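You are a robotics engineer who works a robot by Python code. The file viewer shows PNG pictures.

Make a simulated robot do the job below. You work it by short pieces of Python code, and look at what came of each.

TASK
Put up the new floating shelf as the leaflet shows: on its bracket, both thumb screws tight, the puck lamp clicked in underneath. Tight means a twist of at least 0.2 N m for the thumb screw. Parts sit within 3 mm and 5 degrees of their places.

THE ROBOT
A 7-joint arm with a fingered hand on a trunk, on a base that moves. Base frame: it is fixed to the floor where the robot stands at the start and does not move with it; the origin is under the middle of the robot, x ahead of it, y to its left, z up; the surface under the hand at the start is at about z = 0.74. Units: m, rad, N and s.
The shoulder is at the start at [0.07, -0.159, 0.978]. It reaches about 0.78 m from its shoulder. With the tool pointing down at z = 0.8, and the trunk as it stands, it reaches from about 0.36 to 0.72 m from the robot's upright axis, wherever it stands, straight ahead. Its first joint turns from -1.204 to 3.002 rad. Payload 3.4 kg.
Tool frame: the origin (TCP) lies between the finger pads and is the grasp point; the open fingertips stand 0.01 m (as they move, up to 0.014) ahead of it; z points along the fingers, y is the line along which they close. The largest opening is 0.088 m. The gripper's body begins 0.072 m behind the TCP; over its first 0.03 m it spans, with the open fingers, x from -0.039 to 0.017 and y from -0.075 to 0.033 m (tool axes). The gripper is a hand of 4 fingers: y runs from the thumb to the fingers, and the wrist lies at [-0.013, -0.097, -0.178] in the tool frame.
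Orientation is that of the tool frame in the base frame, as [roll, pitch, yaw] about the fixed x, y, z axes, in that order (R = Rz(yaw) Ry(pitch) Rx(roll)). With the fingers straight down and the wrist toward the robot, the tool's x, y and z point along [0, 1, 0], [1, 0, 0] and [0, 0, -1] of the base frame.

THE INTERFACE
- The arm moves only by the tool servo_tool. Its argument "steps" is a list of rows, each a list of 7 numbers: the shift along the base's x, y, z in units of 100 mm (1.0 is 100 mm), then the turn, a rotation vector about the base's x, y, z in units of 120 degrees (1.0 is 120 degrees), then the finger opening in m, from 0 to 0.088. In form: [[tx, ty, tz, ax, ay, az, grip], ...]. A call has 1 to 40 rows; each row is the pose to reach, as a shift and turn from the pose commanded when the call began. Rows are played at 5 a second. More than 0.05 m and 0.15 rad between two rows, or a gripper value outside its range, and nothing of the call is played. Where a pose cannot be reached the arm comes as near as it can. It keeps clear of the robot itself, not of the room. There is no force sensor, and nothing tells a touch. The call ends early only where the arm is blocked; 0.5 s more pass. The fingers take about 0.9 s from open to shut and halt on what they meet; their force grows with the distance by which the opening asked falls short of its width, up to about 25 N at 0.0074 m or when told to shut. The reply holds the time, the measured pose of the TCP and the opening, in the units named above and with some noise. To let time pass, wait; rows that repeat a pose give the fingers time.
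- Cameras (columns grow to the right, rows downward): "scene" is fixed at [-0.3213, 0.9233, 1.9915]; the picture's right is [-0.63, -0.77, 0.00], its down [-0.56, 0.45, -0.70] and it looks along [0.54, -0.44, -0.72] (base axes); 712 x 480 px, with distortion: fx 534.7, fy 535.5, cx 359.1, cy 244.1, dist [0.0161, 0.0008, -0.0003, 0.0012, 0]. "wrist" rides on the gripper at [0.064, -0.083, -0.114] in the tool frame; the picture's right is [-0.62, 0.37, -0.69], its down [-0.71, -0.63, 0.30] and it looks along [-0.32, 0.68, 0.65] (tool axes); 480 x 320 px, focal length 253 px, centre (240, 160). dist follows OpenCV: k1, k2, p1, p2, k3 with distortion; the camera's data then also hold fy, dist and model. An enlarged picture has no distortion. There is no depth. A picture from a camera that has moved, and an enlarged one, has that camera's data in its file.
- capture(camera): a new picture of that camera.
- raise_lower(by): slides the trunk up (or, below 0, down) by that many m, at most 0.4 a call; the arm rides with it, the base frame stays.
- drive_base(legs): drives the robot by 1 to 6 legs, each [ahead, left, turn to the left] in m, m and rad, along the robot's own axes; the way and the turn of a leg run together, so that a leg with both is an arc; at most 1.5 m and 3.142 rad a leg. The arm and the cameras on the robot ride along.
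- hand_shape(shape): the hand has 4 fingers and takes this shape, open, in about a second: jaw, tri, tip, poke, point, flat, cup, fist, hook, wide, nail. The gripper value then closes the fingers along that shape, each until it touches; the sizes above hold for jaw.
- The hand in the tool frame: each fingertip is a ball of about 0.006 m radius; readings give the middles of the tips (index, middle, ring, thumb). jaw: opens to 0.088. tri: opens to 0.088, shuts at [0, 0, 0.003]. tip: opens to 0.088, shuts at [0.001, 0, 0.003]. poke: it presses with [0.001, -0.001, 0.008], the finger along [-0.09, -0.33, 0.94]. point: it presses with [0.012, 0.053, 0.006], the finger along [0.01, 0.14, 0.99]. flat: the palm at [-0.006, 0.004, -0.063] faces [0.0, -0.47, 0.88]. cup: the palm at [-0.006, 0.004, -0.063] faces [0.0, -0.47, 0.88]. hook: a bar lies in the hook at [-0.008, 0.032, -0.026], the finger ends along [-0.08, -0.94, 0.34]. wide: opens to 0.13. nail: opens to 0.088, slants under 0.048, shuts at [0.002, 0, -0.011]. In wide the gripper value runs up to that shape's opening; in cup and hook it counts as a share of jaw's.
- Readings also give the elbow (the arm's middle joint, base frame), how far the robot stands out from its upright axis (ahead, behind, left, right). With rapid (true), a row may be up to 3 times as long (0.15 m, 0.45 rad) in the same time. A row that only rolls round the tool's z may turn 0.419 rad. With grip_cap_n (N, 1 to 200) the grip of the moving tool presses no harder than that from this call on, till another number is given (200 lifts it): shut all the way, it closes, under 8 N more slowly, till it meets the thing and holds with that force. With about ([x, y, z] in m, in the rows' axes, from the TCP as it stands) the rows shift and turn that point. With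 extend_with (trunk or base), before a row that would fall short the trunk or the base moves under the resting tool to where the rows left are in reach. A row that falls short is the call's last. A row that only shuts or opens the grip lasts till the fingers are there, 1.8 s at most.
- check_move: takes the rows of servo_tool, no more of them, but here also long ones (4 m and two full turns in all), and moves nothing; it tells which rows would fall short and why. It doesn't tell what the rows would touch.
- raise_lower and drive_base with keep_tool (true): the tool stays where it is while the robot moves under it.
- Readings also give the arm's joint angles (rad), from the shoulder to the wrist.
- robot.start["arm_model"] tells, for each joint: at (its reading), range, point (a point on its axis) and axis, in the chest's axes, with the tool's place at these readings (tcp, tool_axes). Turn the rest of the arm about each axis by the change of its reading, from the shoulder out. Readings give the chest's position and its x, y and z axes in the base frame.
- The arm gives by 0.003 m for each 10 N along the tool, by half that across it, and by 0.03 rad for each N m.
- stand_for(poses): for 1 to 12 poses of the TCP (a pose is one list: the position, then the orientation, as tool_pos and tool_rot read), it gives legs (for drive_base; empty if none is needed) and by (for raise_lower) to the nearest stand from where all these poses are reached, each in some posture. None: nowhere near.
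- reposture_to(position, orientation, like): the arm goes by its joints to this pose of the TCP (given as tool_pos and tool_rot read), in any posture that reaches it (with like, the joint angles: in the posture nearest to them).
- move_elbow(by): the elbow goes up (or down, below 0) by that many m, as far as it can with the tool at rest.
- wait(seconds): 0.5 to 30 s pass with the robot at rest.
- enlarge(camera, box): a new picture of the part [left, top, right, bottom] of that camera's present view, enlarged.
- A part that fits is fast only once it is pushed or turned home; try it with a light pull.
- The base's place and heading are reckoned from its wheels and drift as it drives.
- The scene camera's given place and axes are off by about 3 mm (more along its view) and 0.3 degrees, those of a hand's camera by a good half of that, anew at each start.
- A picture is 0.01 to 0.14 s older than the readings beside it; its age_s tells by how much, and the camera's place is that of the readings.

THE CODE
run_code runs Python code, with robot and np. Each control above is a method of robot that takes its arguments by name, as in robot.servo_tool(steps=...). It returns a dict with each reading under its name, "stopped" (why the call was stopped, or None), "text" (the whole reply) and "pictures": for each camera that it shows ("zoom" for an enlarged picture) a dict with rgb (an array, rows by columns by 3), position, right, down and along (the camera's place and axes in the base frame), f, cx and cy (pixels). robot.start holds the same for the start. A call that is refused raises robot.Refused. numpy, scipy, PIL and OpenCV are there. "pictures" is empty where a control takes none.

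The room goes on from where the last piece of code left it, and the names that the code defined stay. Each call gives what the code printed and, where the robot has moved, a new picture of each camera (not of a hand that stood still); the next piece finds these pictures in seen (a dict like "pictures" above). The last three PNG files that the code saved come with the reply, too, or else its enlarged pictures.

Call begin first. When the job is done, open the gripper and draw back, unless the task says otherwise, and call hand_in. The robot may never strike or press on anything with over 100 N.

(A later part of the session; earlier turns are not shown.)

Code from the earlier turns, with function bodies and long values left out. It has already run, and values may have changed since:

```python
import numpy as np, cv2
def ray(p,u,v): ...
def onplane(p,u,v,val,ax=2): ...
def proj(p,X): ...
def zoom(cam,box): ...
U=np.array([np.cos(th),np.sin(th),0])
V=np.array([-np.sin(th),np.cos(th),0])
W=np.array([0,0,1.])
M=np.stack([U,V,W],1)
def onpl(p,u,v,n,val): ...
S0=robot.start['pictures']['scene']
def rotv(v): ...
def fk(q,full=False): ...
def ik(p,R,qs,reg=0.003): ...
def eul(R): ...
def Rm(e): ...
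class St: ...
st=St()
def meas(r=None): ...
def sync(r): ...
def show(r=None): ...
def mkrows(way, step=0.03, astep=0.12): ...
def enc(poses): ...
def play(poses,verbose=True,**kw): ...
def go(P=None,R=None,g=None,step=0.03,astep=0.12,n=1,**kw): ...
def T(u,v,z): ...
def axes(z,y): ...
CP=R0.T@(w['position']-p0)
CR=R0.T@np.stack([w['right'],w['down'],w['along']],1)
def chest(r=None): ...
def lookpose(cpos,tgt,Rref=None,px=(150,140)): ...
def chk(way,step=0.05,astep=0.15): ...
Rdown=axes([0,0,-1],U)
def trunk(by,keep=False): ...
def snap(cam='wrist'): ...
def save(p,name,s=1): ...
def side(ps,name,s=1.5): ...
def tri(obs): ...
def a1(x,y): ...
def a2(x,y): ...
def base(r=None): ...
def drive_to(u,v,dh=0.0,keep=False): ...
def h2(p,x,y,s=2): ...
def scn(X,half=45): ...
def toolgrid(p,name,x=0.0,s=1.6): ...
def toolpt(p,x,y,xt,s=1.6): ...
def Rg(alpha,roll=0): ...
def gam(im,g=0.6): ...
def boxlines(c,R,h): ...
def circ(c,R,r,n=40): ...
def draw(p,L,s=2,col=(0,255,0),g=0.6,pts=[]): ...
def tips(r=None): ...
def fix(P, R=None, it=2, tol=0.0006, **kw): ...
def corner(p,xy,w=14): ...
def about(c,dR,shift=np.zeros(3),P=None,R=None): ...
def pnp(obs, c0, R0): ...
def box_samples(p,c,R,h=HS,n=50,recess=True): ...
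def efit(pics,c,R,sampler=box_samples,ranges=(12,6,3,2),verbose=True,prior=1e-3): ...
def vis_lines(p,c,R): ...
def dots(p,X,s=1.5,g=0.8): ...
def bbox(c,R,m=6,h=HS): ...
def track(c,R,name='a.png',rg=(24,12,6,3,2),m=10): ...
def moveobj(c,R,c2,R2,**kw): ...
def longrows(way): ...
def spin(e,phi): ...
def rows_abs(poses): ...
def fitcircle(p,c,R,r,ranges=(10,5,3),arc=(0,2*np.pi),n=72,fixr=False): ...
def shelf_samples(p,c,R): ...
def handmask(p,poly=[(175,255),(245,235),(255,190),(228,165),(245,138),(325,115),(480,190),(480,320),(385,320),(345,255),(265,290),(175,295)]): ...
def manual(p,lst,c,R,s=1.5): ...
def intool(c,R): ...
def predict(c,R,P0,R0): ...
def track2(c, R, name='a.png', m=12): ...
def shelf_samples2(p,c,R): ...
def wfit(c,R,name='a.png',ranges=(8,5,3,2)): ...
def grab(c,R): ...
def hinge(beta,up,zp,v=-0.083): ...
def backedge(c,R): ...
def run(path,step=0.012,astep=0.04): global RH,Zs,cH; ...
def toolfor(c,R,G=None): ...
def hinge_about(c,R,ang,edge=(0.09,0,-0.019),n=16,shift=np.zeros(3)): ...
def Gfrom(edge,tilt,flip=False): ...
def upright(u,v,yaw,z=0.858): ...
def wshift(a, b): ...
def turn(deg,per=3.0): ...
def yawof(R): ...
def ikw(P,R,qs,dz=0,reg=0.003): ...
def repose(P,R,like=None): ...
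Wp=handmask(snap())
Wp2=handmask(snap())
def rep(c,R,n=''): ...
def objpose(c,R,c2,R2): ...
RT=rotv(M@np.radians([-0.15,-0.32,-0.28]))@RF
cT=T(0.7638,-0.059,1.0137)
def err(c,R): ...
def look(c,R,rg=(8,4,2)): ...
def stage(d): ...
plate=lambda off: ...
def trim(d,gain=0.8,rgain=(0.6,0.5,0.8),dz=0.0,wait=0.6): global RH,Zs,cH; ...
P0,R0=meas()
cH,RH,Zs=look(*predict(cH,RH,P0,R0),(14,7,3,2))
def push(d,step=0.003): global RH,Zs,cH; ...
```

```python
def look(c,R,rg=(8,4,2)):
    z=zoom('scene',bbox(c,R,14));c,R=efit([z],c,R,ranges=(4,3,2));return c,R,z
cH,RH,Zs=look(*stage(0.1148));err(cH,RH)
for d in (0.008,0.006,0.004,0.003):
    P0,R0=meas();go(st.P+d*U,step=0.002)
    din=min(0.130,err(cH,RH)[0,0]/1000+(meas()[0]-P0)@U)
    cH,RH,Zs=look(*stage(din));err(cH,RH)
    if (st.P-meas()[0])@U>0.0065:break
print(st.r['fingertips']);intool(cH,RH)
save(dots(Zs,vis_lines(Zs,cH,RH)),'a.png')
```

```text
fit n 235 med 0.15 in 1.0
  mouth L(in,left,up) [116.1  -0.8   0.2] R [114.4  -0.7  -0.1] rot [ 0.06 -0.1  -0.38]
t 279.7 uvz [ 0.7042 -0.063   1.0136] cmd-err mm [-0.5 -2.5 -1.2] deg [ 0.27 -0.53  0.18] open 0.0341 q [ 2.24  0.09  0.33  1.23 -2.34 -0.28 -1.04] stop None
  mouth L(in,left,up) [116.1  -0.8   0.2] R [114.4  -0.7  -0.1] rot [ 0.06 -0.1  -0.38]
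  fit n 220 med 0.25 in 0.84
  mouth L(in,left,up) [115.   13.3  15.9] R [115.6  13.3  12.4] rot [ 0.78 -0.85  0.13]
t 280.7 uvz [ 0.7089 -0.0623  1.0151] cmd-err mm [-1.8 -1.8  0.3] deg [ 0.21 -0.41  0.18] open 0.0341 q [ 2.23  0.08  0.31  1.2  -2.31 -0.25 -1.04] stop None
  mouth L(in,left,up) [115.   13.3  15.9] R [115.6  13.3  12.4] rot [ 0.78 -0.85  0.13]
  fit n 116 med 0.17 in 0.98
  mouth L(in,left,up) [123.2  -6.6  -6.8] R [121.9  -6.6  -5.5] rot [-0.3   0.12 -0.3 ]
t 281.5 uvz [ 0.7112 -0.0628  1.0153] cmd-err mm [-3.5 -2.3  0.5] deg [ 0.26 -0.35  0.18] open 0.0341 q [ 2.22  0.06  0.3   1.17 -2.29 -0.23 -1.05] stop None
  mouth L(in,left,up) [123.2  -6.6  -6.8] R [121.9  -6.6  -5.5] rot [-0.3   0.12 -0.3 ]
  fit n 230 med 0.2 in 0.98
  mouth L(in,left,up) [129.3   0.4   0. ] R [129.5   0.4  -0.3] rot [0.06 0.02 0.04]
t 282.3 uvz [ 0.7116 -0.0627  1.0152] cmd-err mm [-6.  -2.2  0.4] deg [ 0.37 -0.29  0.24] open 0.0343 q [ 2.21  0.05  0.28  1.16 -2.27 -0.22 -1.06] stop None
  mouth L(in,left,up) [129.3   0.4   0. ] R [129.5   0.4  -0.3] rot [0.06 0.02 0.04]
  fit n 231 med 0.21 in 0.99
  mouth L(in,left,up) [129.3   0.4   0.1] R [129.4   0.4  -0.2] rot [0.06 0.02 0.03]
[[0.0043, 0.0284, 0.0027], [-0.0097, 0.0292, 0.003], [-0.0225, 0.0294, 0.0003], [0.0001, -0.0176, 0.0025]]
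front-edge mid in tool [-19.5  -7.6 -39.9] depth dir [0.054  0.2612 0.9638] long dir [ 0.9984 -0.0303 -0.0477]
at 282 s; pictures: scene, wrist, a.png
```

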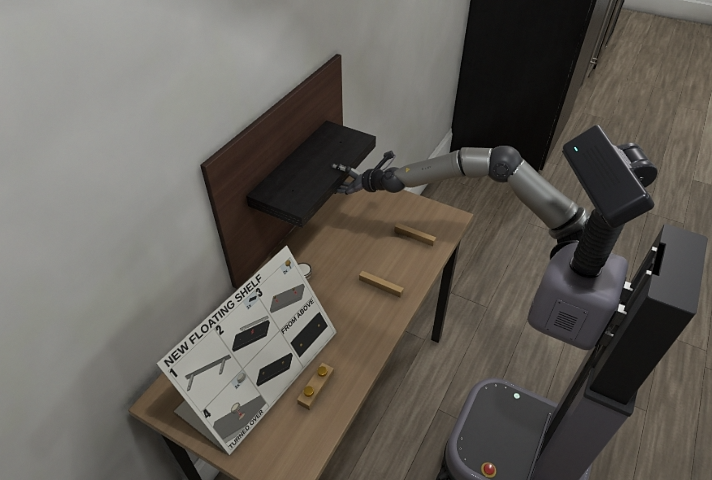

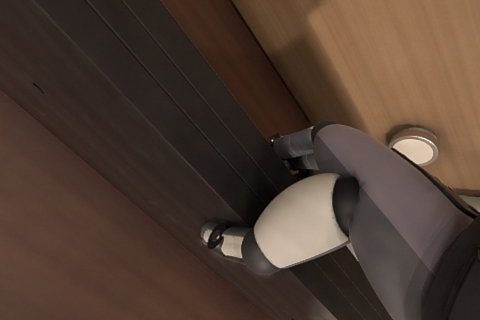

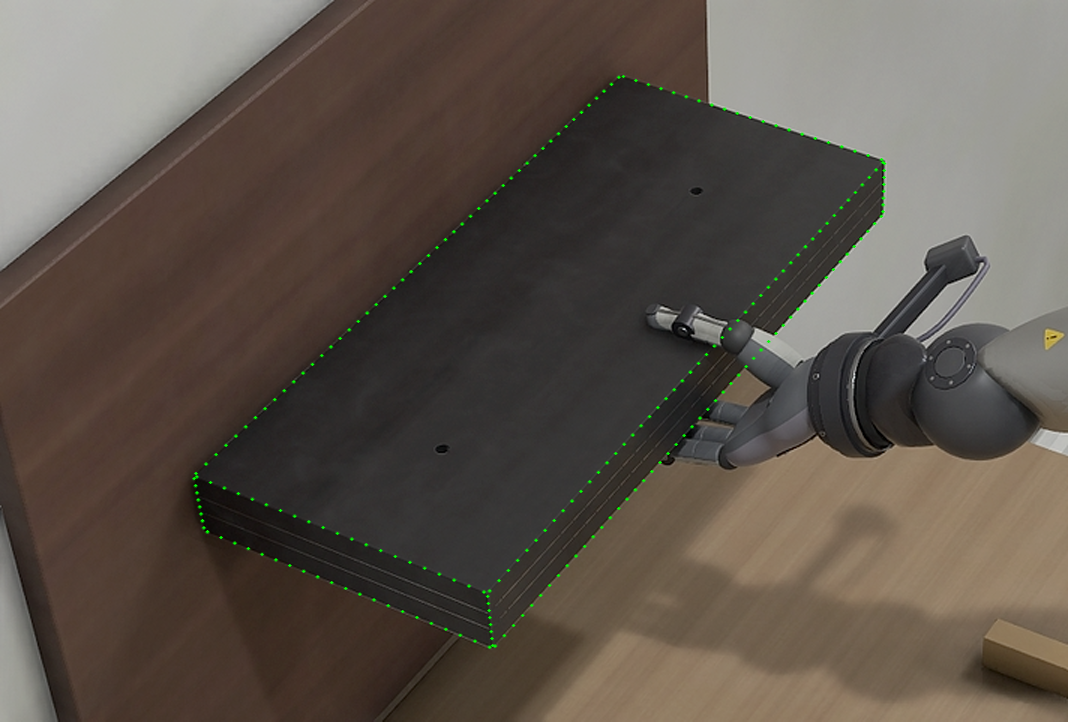

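```python
go(st.P-0.004*U,n=2)
st.g=0.03;go(g=0.075,n=8)
go(st.P-0.01*U-0.003*W,step=0.004)
go(st.P-0.10*U,step=0.015)
cH,RH,Zs=look(cT,RT);err(cH,RH);cF,RFin=cH.copy(),RH.copy();rep(cF,RFin)
save(dots(Zs,vis_lines(Zs,cH,RH)),'a.png')
hL=cF+RFin@[-0.01,-0.13,-0.019];hR=cF+RFin@[-0.01,0.13,-0.019]
side([gam(scn(hL,8)['rgb']),gam(scn(hR,8)['rgb'])],'b.png',1)
print(hL@M,hR@M)
```

```text
t 283.0 uvz [ 0.7113 -0.0628  1.0152] cmd-err mm [-2.4 -2.3  0.4] deg [ 0.25 -0.24  0.13] open 0.0343 q [ 2.22  0.06  0.3   1.17 -2.29 -0.23 -1.05] stop None
t 286.1 uvz [ 0.7143 -0.0602  1.0141] cmd-err mm [ 0.6  0.3 -0.7] deg [-0.15 -0.26  0.02] open 0.0752 q [ 2.21  0.04  0.27  1.14 -2.25 -0.21 -1.07] stop None
t 287.3 uvz [ 0.7024 -0.0615  1.0135] cmd-err mm [-1.3 -1.   1.7] deg [-0.15 -0.26  0.02] open 0.0752 q [ 2.23  0.08  0.32  1.22 -2.33 -0.26 -1.04] stop None
t 289.2 uvz [ 0.6044 -0.062   1.0119] cmd-err mm [ 0.7 -1.5  0.1] deg [-0.15 -0.14  0.19] open 0.0752 q [ 2.47  0.3   0.44  1.79 -2.58 -0.57 -0.9 ] stop None
  fit n 236 med 0.22 in 1.0
  mouth L(in,left,up) [129.5   0.2  -0.2] R [129.6   0.2  -0.4] rot [0.06 0.11 0.02]
 c [ 0.7634 -0.0588  1.0136] roll/pitch/yaw vs final [-0.09 -0.21 -0.26]
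[0.7539 0.0713 1.0323] [ 0.7527 -0.1887  1.0327]
at 289 s; pictures: scene, wrist, a.png, b.png
```

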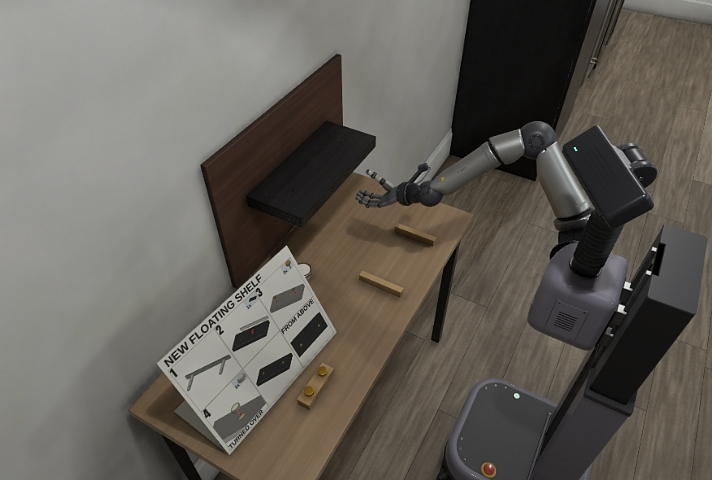

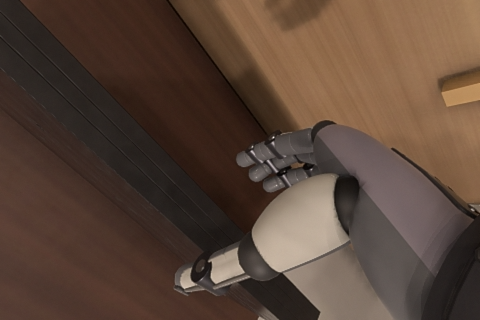

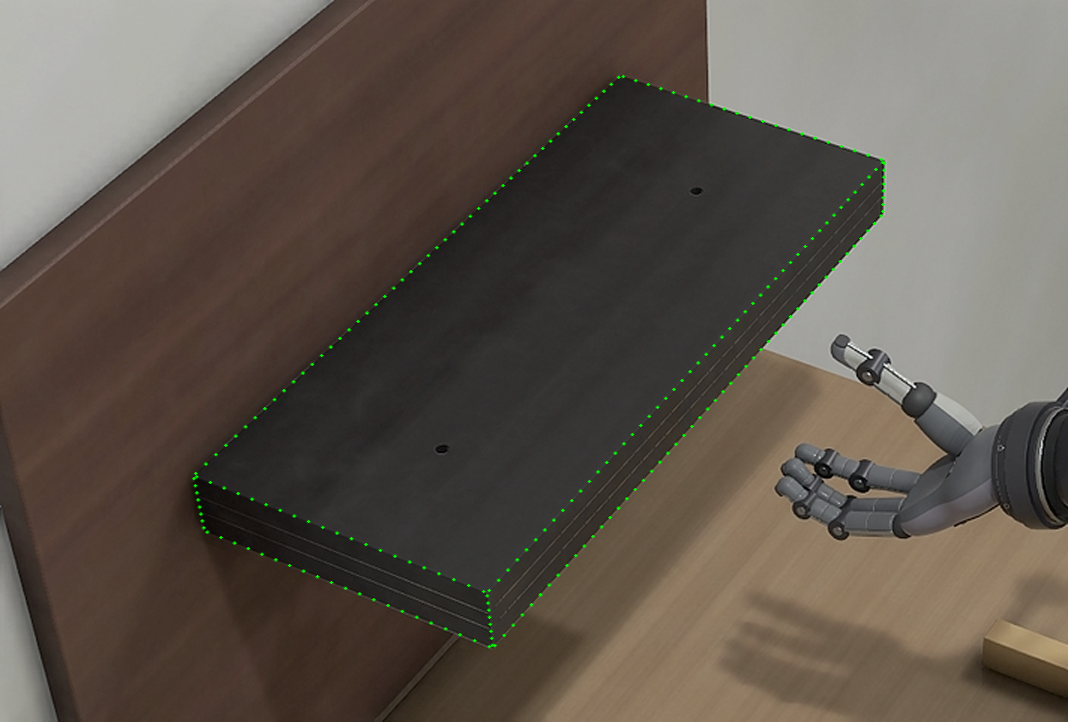

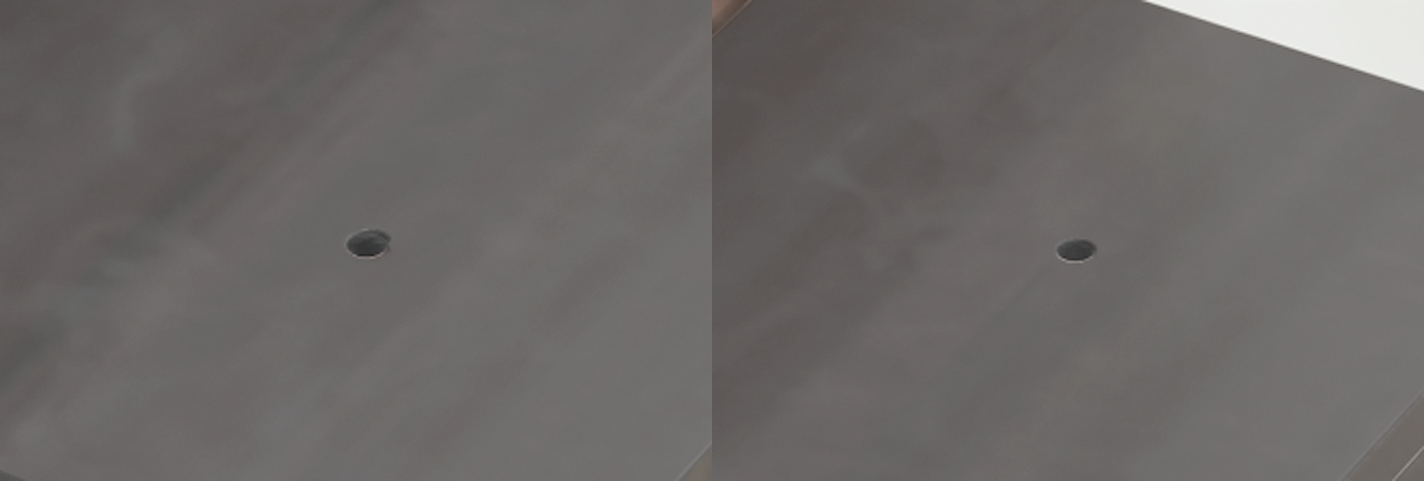

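```python
go(T(0.50,-0.06,1.05),step=0.03)
Rl=rotv(W*np.radians(50))@Rdown
poses=[(T(0.48,-0.06,1.05),spin(-14+104*k/9,20*k)) for k in range(1,10)]+[(T(0.42,0.1,1.0),Rl)]
r=robot.check_move(steps=rows_abs(poses));print(r['text'])
if 'every row' in r['text']: play(mkrows([(P,R,None) for P,R in poses],0.03,0.13))
r=robot.hand_shape(shape='tri');st.r=r;print(r['text'])
```

```text
t 291.2 uvz [ 0.4998 -0.0606  1.0492] cmd-err mm [-0.2 -0.6 -0.8] deg [-0.09 -0.14  0.07] open 0.0752 q [ 2.8   0.42  0.46  2.21 -2.45 -0.71 -0.96] stop None
every row is in reach
fingertips at the last pose, as now bent (base frame): [[0.361, 0.292, 0.997], [0.375, 0.287, 0.997], [0.388, 0.284, 1.0], [0.339, 0.207, 0.997]]
t 300.9 uvz [0.4186 0.0953 1.    ] cmd-err mm [-1.4 -4.7  0. ] deg [-0.13  0.26  0.15] open 0.0752 q [ 2.61  0.32  0.76  1.74 -0.56 -0.61 -0.07] stop None
time: 301.8
tool_pos: [0.3524, 0.2453, 1.0]
tool_rot: [-3.137, -0.004, 2.83]
opening: 0.083
shape: tri
fingertips: [[0.0069, 0.0483, 0.0035], [-0.0089, 0.0503, 0.0037], [-0.0213, -0.0056, -0.0419], [-0.0007, -0.0509, 0.001]]
joint angles: [2.613, 0.318, 0.763, 1.744, -0.562, -0.607, -0.072]
elbow: [0.2212, -0.1081, 1.2512]
trunk travel left (down, up): [-0.647, 0.193]
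robot x, y, heading: [-0.0756, 0.013, 0.392]
stands out: [0.534, 0.248, 0.255, 0.299]
chest position: [-0.0713, 0.0143, 1.0246]
chest axes: [[0.9261, 0.3772, -0.0005], [-0.3772, 0.9261, 0.0007], [0.0008, -0.0005, 1.0]]
at 302 s; pictures: scene, wrist
```

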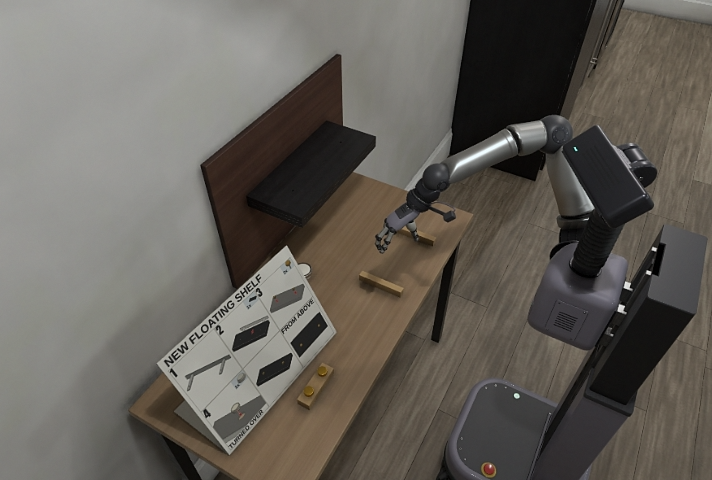

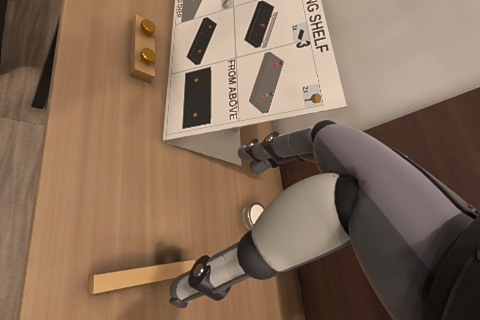

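```python
st.g=0.088
Ws0=snap();Ws1=zoom('wrist',[105,10,195,85]);Ws2=zoom('wrist',[280,75,345,120])
print('side table corner',[x.round(3) if i==0 else x for i,x in enumerate((lambda t:(t[0]@M,t[1]))(tri([h2(Wp2,1105,255,2.5),(seen['wrist'] if False else Wp2,442,102)] if False else [h2(Wp,1078,262,2.5),h2(Wp2,1105,255,2.5)])))])
print('leaflet top corner',(lambda t:(t[0]@M,t[1]))(tri([(Ws0,346,107),(S0,287.5,245.5)])),'foot',onplane(Ws0,164,140,0.74)@M)
save(Ws1,'a.png',2);save(Ws2,'b.png',1.5)
go(R=rotv(W*np.radians(100))@Rdown)
Ws3=snap()
```

```text
side table corner [array([-0.971,  0.802,  0.693]), array([0.9, 0.9])]
leaflet top corner (array([0.6607, 0.238 , 1.0073]), array([3.5, 3.5])) foot [0.5198 0.2619 0.74  ]
t 303.9 uvz [0.4201 0.0981 0.9994] cmd-err mm [ 0.1 -1.9 -0.6] deg [0.02 0.06 0.12] open 0.0831 q [ 2.18  0.38  1.15  1.35 -0.46 -1.17 -1.02] stop None
at 304 s; pictures: scene, wrist, a.png, b.png
```

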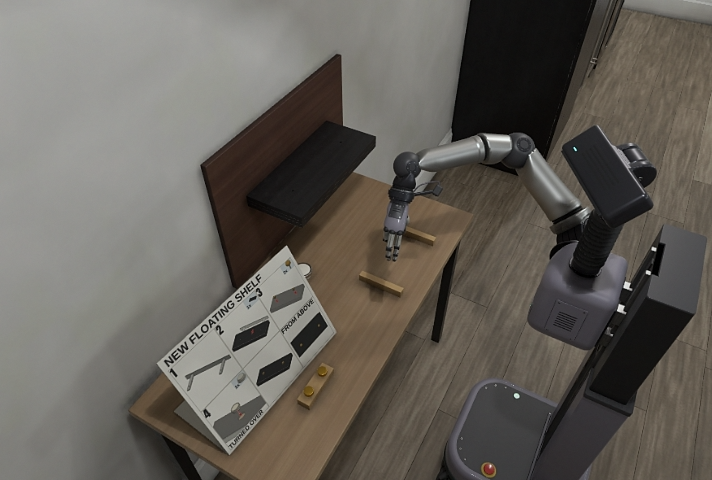

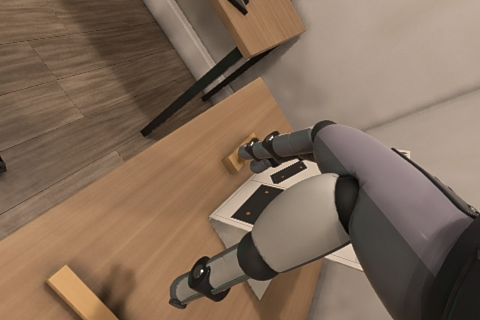

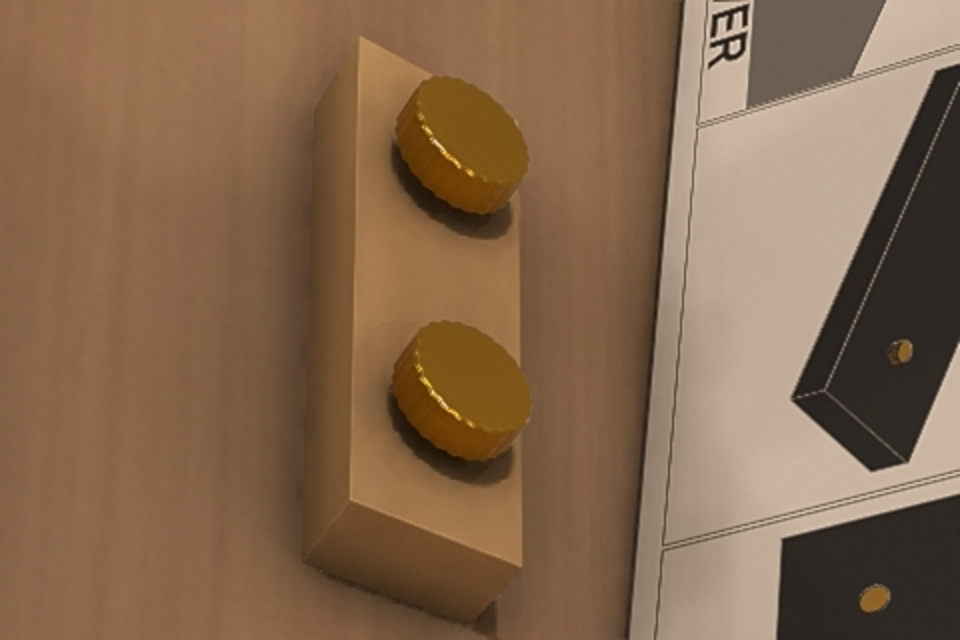

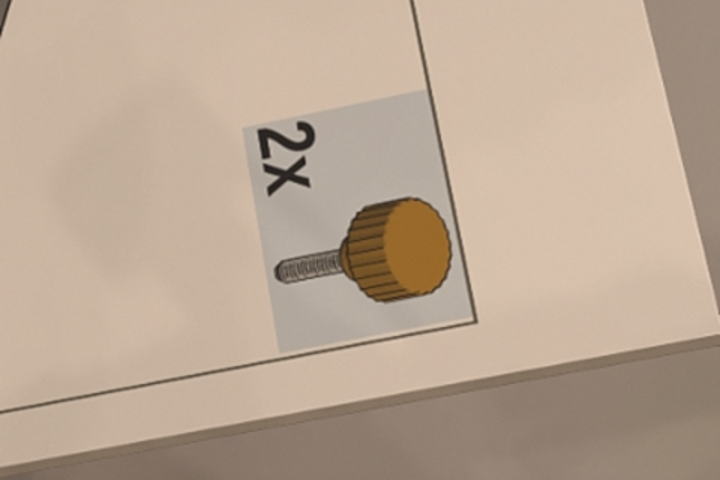

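```python
print('side table leg',onplane(Ws3,145,133,0)@M)
go(T(0.38,0.10,0.98),rotv(W*np.radians(20))@Rdown)
drive_to(0.0,0.27)
Wt0=snap()
```

```text
side table leg [0.2547 0.7694 0.    ]
t 306.9 uvz [0.3808 0.0996 0.9788] cmd-err mm [ 0.8 -0.4 -1.2] deg [ 0.03 -0.09 -0.05] open 0.0831 q [ 2.96 -0.02  0.57  2.   -0.54 -0.39  0.64] stop None
t 309.0 uvz [0.4428 0.332  0.9801] cmd-err mm [0. 0. 0.] deg [0. 0. 0.] open 0.0831 q [ 2.96 -0.02  0.57  2.   -0.53 -0.39  0.63] stop None
base (array([-0.0011,  0.272 ]), np.float64(0.007027564561247535))
at 309 s; pictures: scene, wrist
```

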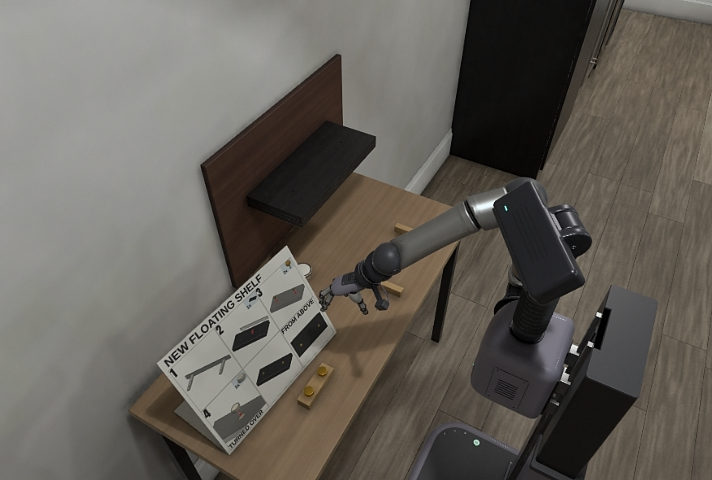

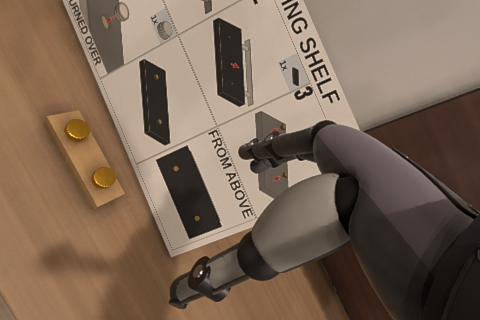

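```python
def wz(X,half=40,p=None):
    Pm,Rm_=meas();cam=dict(position=Pm+Rm_@CP,right=Rm_@CR[:,0],down=Rm_@CR[:,1],along=Rm_@CR[:,2],f=252.7,cx=240,cy=160)
    c=proj(cam,X);x0=np.clip(c[0]-half,0,480-2*half);y0=np.clip(c[1]-half*2/3,0,320-half*4/3)
    return zoom('wrist',[x0,y0,x0+2*half,y0+half*4/3])
Sa=zoom('wrist',[30,100,190,215])
go(g=0.024,n=3);print(st.r['fingertips'])
go(T(0.44,0.42,0.86),rotv(W*np.radians(35))@Rdown,g=0.045)
print(st.r['fingertips'])
Sb=wz(T(0.477,0.435,0.78),85)
go(T(0.455,0.40,0.84),rotv(W*np.radians(-5))@Rdown)
Sc=wz(T(0.477,0.435,0.78),95)
save(Sa,'a.png',2);save(Sb,'b.png',2);save(Sc,'c.png',2)
```

```text
t 311.4 uvz [0.4427 0.3317 0.9802] cmd-err mm [-0.1 -0.3  0.1] deg [ 0.04 -0.11  0.  ] open 0.0254 q [ 2.96 -0.02  0.57  2.   -0.53 -0.39  0.63] stop None
[[0.0064, 0.0167, 0.0028], [-0.007, 0.0188, 0.0022], [-0.0213, -0.0061, -0.0463], [0.0001, -0.0166, 0.0016]]
t 314.0 uvz [0.4395 0.4197 0.8597] cmd-err mm [-0.5 -0.3 -0.3] deg [ 0.13 -0.09 -0.09] open 0.044 q [ 2.47 -0.09  0.78  1.89 -1.61 -0.36  1.43] stop None
[[0.0069, 0.0277, 0.0039], [-0.0072, 0.0289, 0.0042], [-0.0213, -0.0061, -0.0463], [-0.0003, -0.029, 0.0028]]
t 316.6 uvz [0.4554 0.3989 0.8382] cmd-err mm [ 0.4 -1.1 -1.8] deg [-0.14 -0.25 -0.03] open 0.044 q [ 2.42 -0.23  0.8   1.79 -1.49 -0.79  1.98] stop None
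at 317 s; pictures: scene, wrist, a.png, b.png, c.png
```

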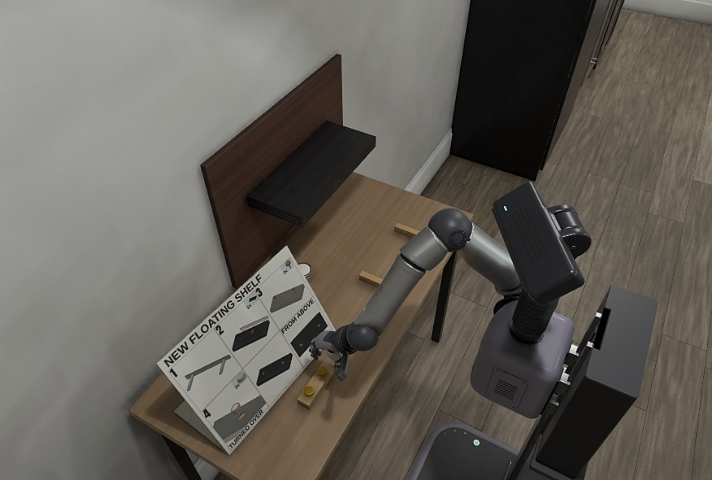

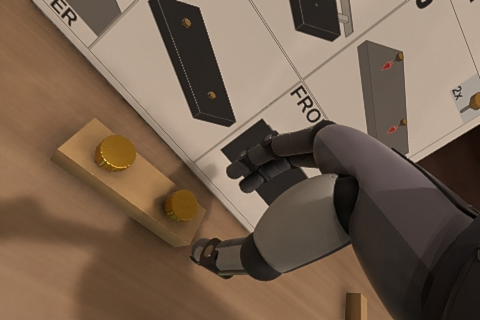

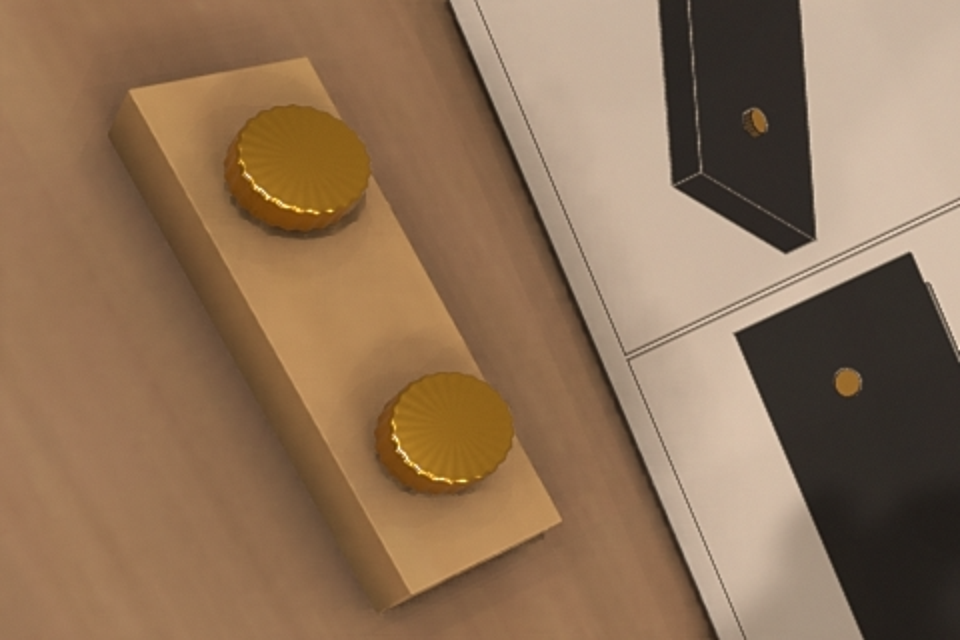

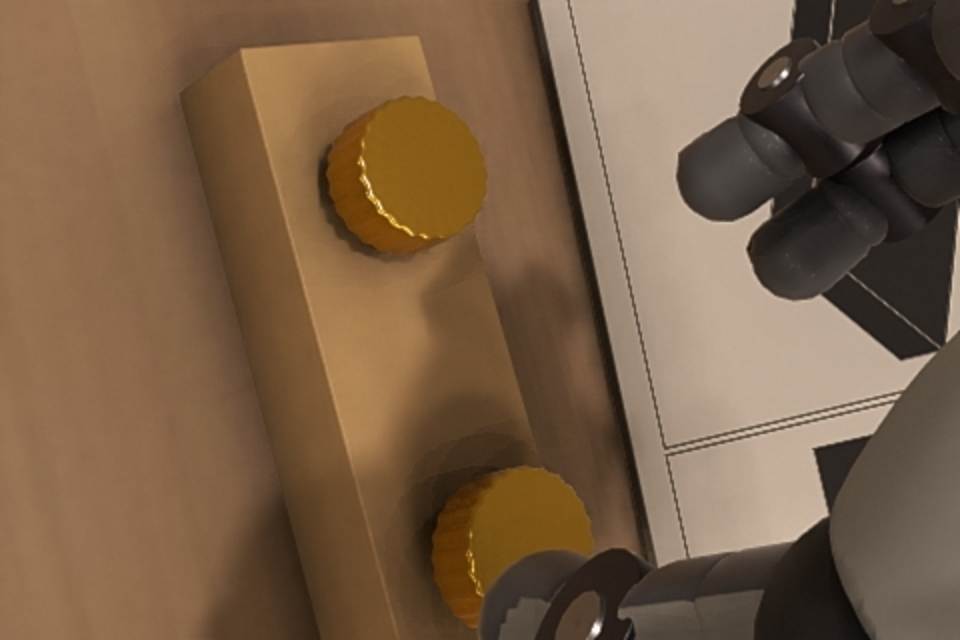

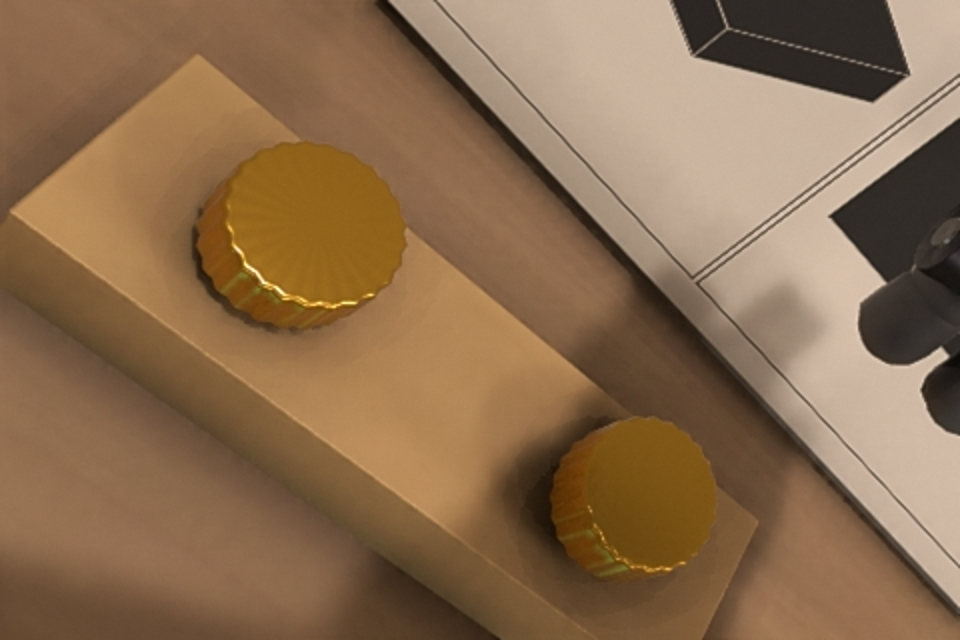

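```python
def t3(n,o):
    X,e=tri(o);print(n,X@M,e);return X
sA=t3('left screw',[h2(Sa,302,159),h2(Sb,424,168),h2(Sc,316,224)])
sB=t3('right screw',[h2(Sa,452,427),h2(Sc,652,494)])
t3('block c1',[h2(Sa,131,91),h2(Sb,242,50),h2(Sc,10,212)])
t3('block c2',[h2(Sa,307,58),h2(Sb,418,37),h2(Sc,198,54)])
t3('block c3',[h2(Sa,562,521),h2(Sc,759,521)])
for p in (Sa,Sc):
    for s in (sA,sB):
        c,r,e=fitcircle(p,s,M,0.0135,ranges=(5,3));print(c@M,r,e)
Lc=[circ(s-dz*W,M,0.0138) for s in(sA,sB) for dz in(0,0.012)]
save(draw(Sc,Lc,2,g=0.8),'a.png');save(draw(Sb,Lc,2,g=0.8),'b.png')
print('leaflet foot',onplane(*h2(Sc,380,3),0.74)@M,onplane(*h2(Sc,958,615),0.74)@M)
```

```text
left screw [0.472  0.4612 0.78  ] [0.4 0.2 0.6]
right screw [0.4723 0.3972 0.7792] [0.5 0.5]
block c1 [0.4548 0.4887 0.7641] [0.7 0.2 0.8]
block c2 [0.4905 0.4889 0.7634] [0.5 0.2 0.6]
block c3 [0.4905 0.3692 0.7629] [0.6 0.6]
[0.4729 0.4613 0.78  ] 0.01228361637338103 (70, 0.29)
[0.4732 0.3973 0.7792] 0.01228205252486268 (72, 0.32)
[0.4717 0.461  0.78  ] 0.012113103902216232 (71, 0.45)
[0.4722 0.3975 0.7792] 0.012017867510313168 (67, 0.45)
leaflet foot [0.5368 0.4777 0.74  ] [0.5177 0.2993 0.74  ]
at 317 s; pictures: a.png, b.png
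```

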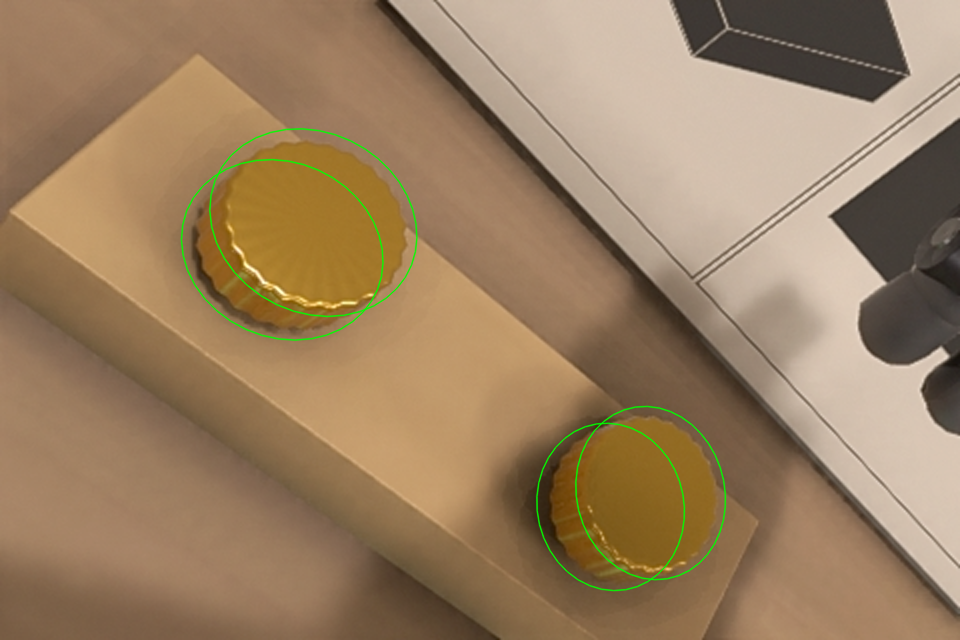

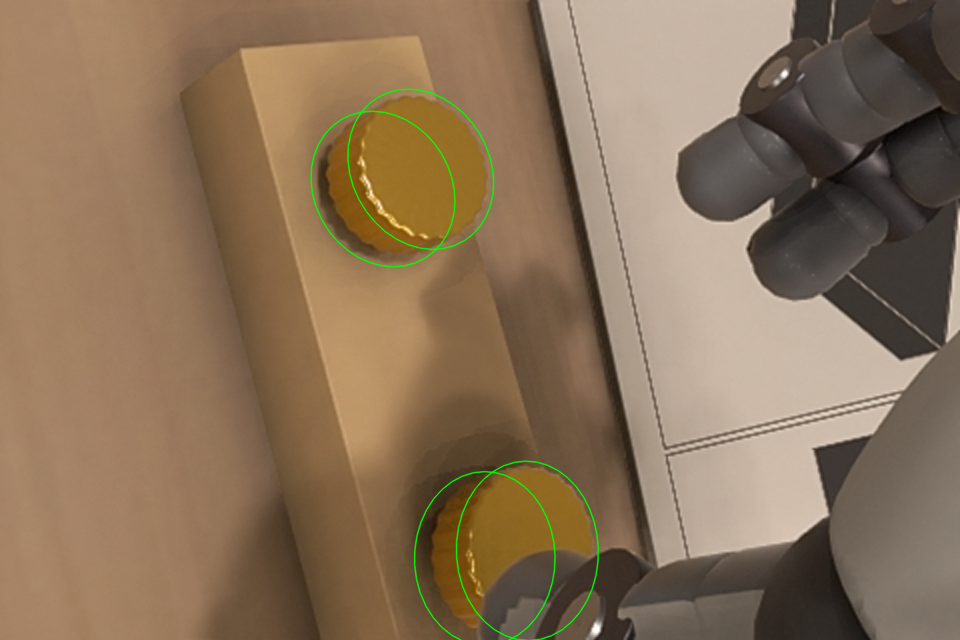

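```python
def Ry(deg): return rotv(W*np.radians(deg))@Rdown
sB=T(0.4725,0.3973,0.7797);sA=T(0.472,0.4612,0.7797)
go(sB+0.04*W,Ry(25),step=0.015)
go(sB+0.014*W,step=0.008)
fix(sB+0.014*W,Ry(25),it=1)
Sd=wz(st.P-0.008*W,55)
c,r,e=fitcircle(Sd,sB,M,0.012,ranges=(10,5,3),fixr=True);print(c@M,e,'rel TCP',(c-meas()[0])@M)
save(draw(Sd,[circ(c,M,0.012)],2,g=0.8,pts=tips()),'a.png')
```

```text
t 318.1 uvz [0.4723 0.3981 0.8182] cmd-err mm [-0.2  0.8 -1.5] deg [ 0.26 -0.42  0.4 ] open 0.044 q [ 2.34 -0.11  0.7   1.84 -1.83 -0.43  1.71] stop None
t 319.4 uvz [0.4726 0.3969 0.7928] cmd-err mm [ 0.1 -0.4 -0.9] deg [ 0.26 -0.42  0.4 ] open 0.044 q [ 2.26 -0.11  0.69  1.82 -1.98 -0.46  1.82] stop None
t 320.1 uvz [0.4729 0.3974 0.7933] cmd-err mm [ 0.5 -0.3 -1.3] deg [ 0.33 -0.29  0.05] open 0.044 q [ 2.27 -0.12  0.69  1.82 -1.93 -0.45  1.8 ] stop None
[0.473  0.3968 0.7797] (69, 1.04) rel TCP [ 0.0001 -0.0005 -0.0136]
at 320 s; pictures: scene, wrist, a.png
```

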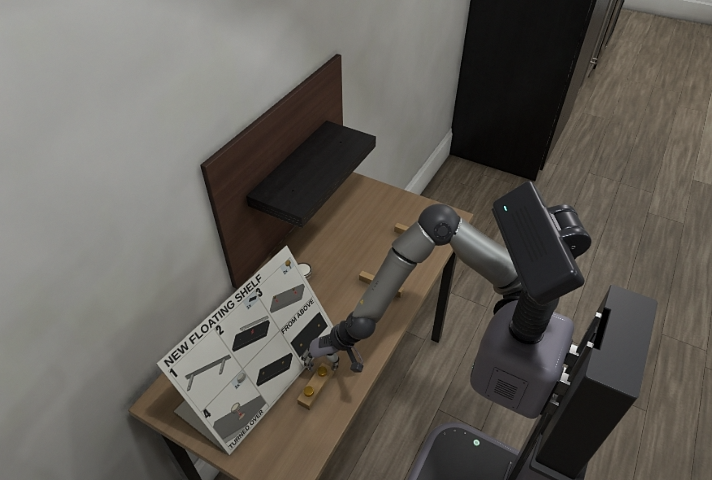

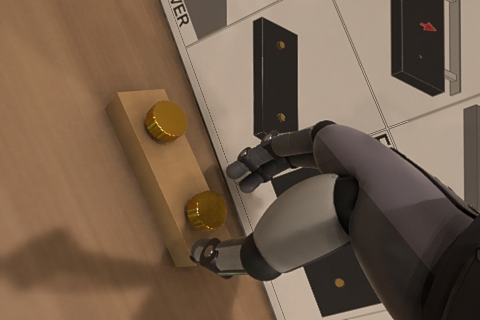

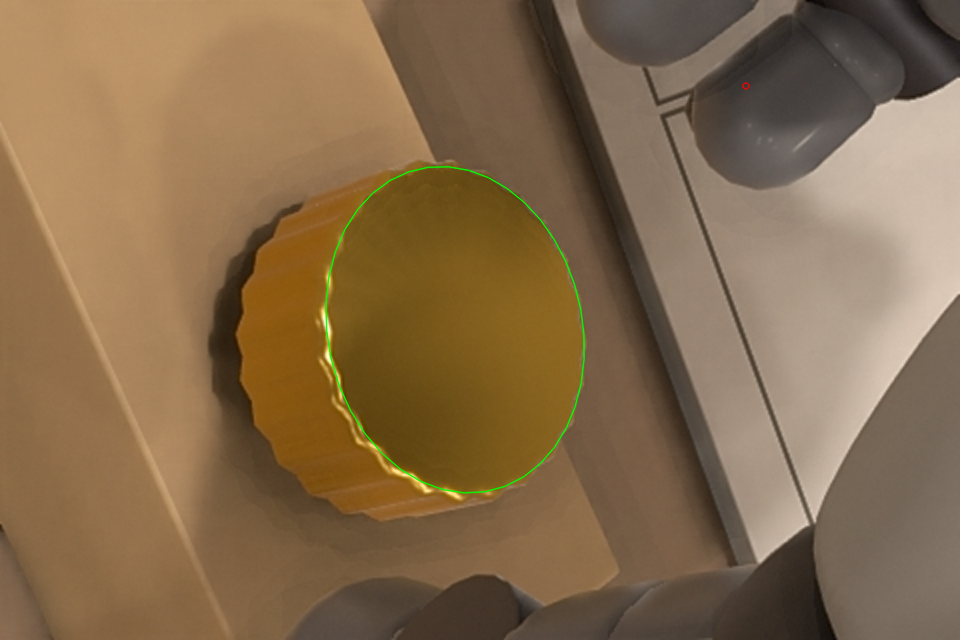

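```python
go(st.P-0.0163*W,g=0.040,step=0.005)
go(g=0.0,n=6,grip_cap_n=14);go(n=2)
print(st.r['fingertips'])
Se=wz(st.P,55)
go(st.P+0.035*W,step=0.004)
go(st.P+0.03*W,step=0.01)
print(st.r['fingertips'])
Sf=wz(st.P-0.008*W,55)
side([gam(Se['rgb'],0.8),gam(Sf['rgb'],0.8)],'a.png',2)
Sg=scn(st.P-0.008*W,20);save(gam(Sg['rgb'],0.8),'b.png',1.2)
```

```text
t 321.4 uvz [0.4731 0.3962 0.7771] cmd-err mm [ 0.7 -1.5 -1.2] deg [ 0.33 -0.29  0.05] open 0.04 q [ 2.22 -0.13  0.68  1.8  -2.02 -0.47  1.86] stop None
t 324.1 uvz [0.473  0.3963 0.7772] cmd-err mm [ 0.6 -1.5 -1.1] deg [ 0.33 -0.29  0.16] open 0.0194 q [ 2.22 -0.13  0.68  1.8  -2.02 -0.47  1.86] stop None
t 324.6 uvz [0.4729 0.3963 0.7772] cmd-err mm [ 0.5 -1.4 -1.1] deg [ 0.33 -0.29  0.16] open 0.0194 q [ 2.22 -0.13  0.68  1.8  -2.02 -0.47  1.86] stop None
[[0.0064, 0.016, 0.0032], [-0.0078, 0.0135, 0.0022], [-0.0206, -0.0039, -0.0543], [-0.0005, -0.0144, 0.0015]]
t 327.0 uvz [0.4728 0.3959 0.8124] cmd-err mm [ 0.4 -1.8 -0.9] deg [ 0.33 -0.29  0.16] open 0.0194 q [ 2.33 -0.11  0.7   1.82 -1.83 -0.44  1.72] stop None
t 328.1 uvz [0.4729 0.3964 0.8414] cmd-err mm [ 0.5 -1.3 -1.9] deg [ 0.33 -0.29  0.16] open 0.0188 q [ 2.4  -0.08  0.72  1.83 -1.66 -0.44  1.56] stop None
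[[0.0075, 0.0169, 0.0029], [-0.007, 0.0139, 0.003], [-0.0206, -0.0039, -0.0543], [0.001, -0.0141, 0.0018]]
at 328 s; pictures: scene, wrist, a.png, b.png
```

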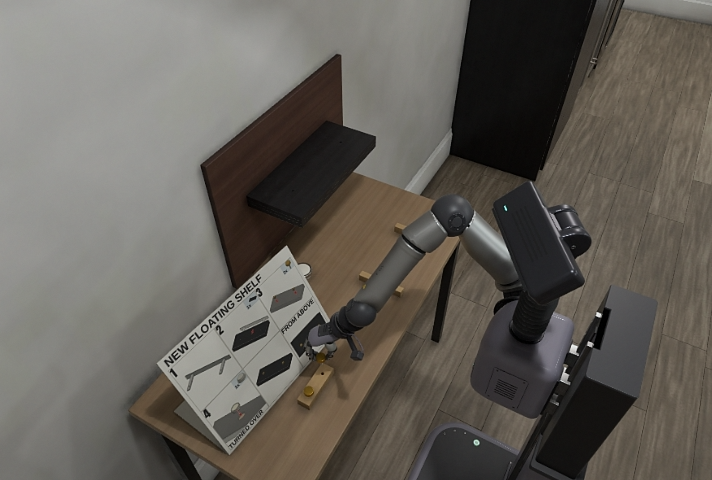

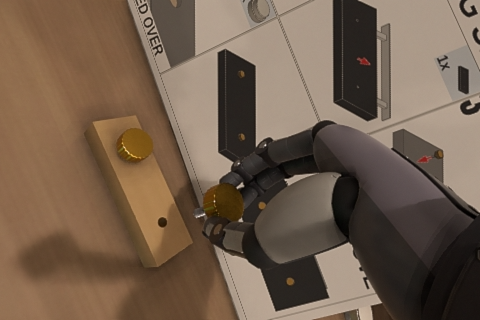

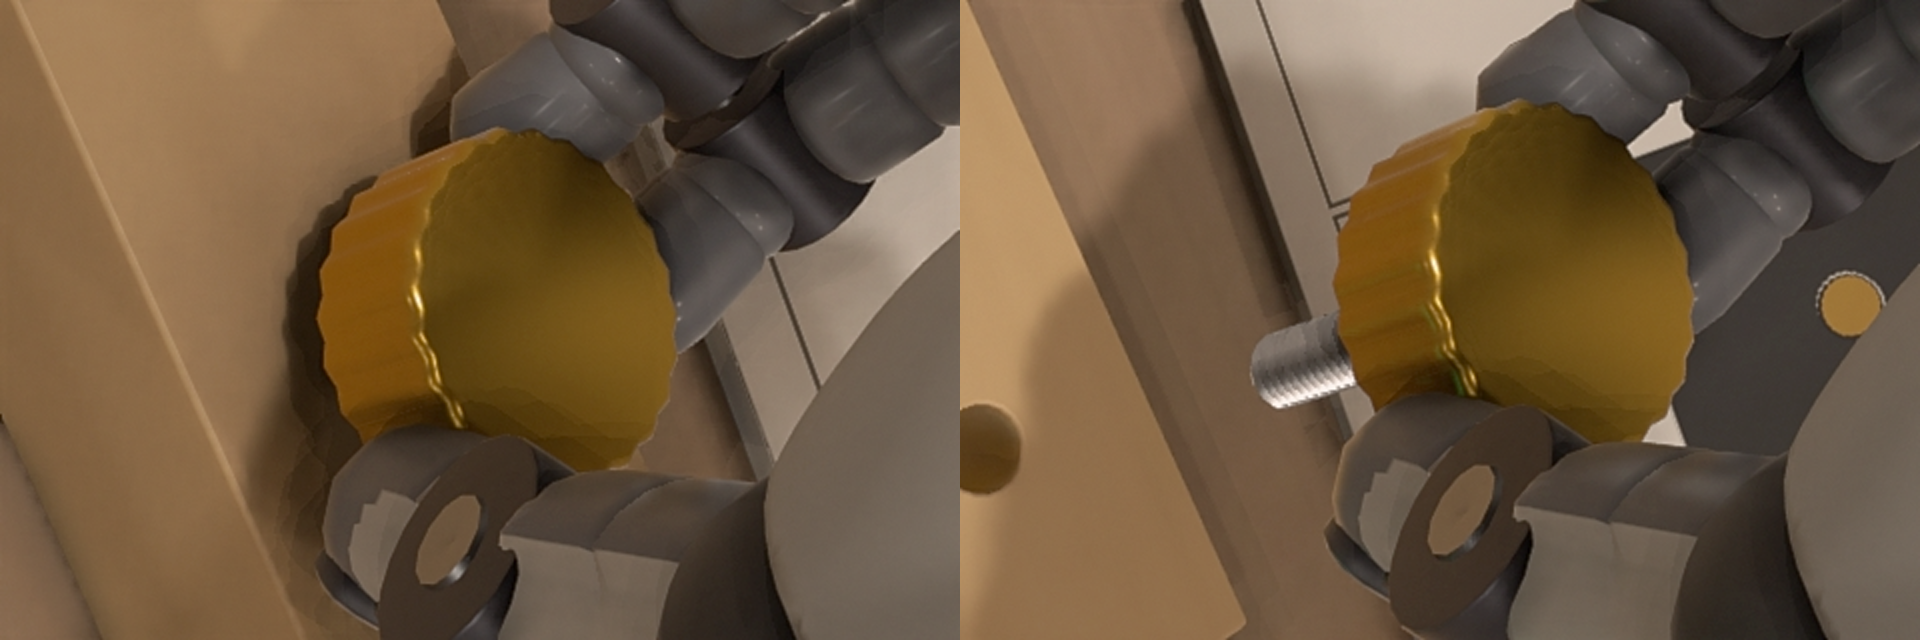

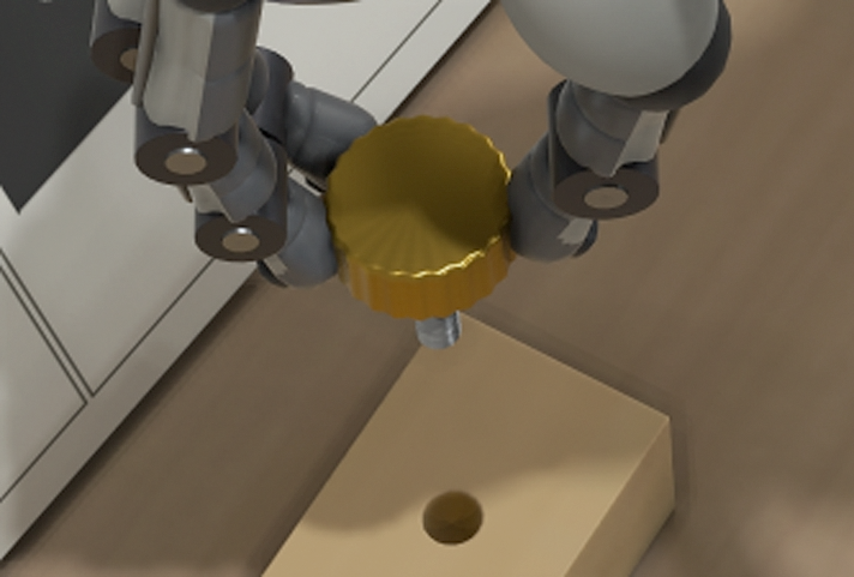

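```python
Pm,Rm_=meas()
def intoolpt(X):
    Pm,Rm_=meas();return Rm_.T@(X-Pm)
c,r,e=fitcircle(Sf,Pm+Rm_@[0.001,0.001,-0.0025],Rm_,0.0122,ranges=(14,7,4),fixr=True);print('head top',intoolpt(c),e)
o,d=ray(*h2(Sf,1277-960,374))
A=np.stack([d,-Rm_[:,2]],1);t=np.linalg.lstsq(A,c-o,rcond=None)[0];print('tip length',t[1],'miss',intoolpt(o+d*t[0])-intoolpt(c))
# scene view: offset from head top, then length
o,d=ray(*h2(Sg,421,193,1.2));cs=o+d*((c-o)@d);print('scene offset',(c-cs)@M)
o,d=ray(*h2(Sg,438,337,1.2));t=np.linalg.lstsq(np.stack([d,-Rm_[:,2]],1),cs-o,rcond=None)[0];print('scene length',t[1],Rm_.T@(o+d*t[0]-cs))
X,e=tri([h2(Sf,1277-960,374),(dict(Sg,position=Sg['position']+(c-cs)),(438+.5)/1.2-.5,(337+.5)/1.2-.5)]);print('tip',intoolpt(X),e)
Ls=[circ(c+Rm_[:,2]*z,Rm_,r) for z,r in((0,0.0122),(0.0115,0.0122),(0.036,0.003))]
save(draw(Sf,Ls,2,g=0.8),'a.png');save(draw(Sg,[l-(c-cs) for l in Ls],1.5,g=0.8),'b.png')
```

```text
head top [-0.0012  0.0035 -0.0025] (53, 1.51)
tip length 0.0350896997648218 miss [-0.0011 -0.0008  0.0351]
scene offset [-0.0013  0.0062 -0.0036]
scene length 0.03510138404102293 [-0.0001 -0.0004  0.0351]
tip [-0.0027  0.0035  0.0343] [0.4 0.4]
at 328 s; pictures: a.png, b.png
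```

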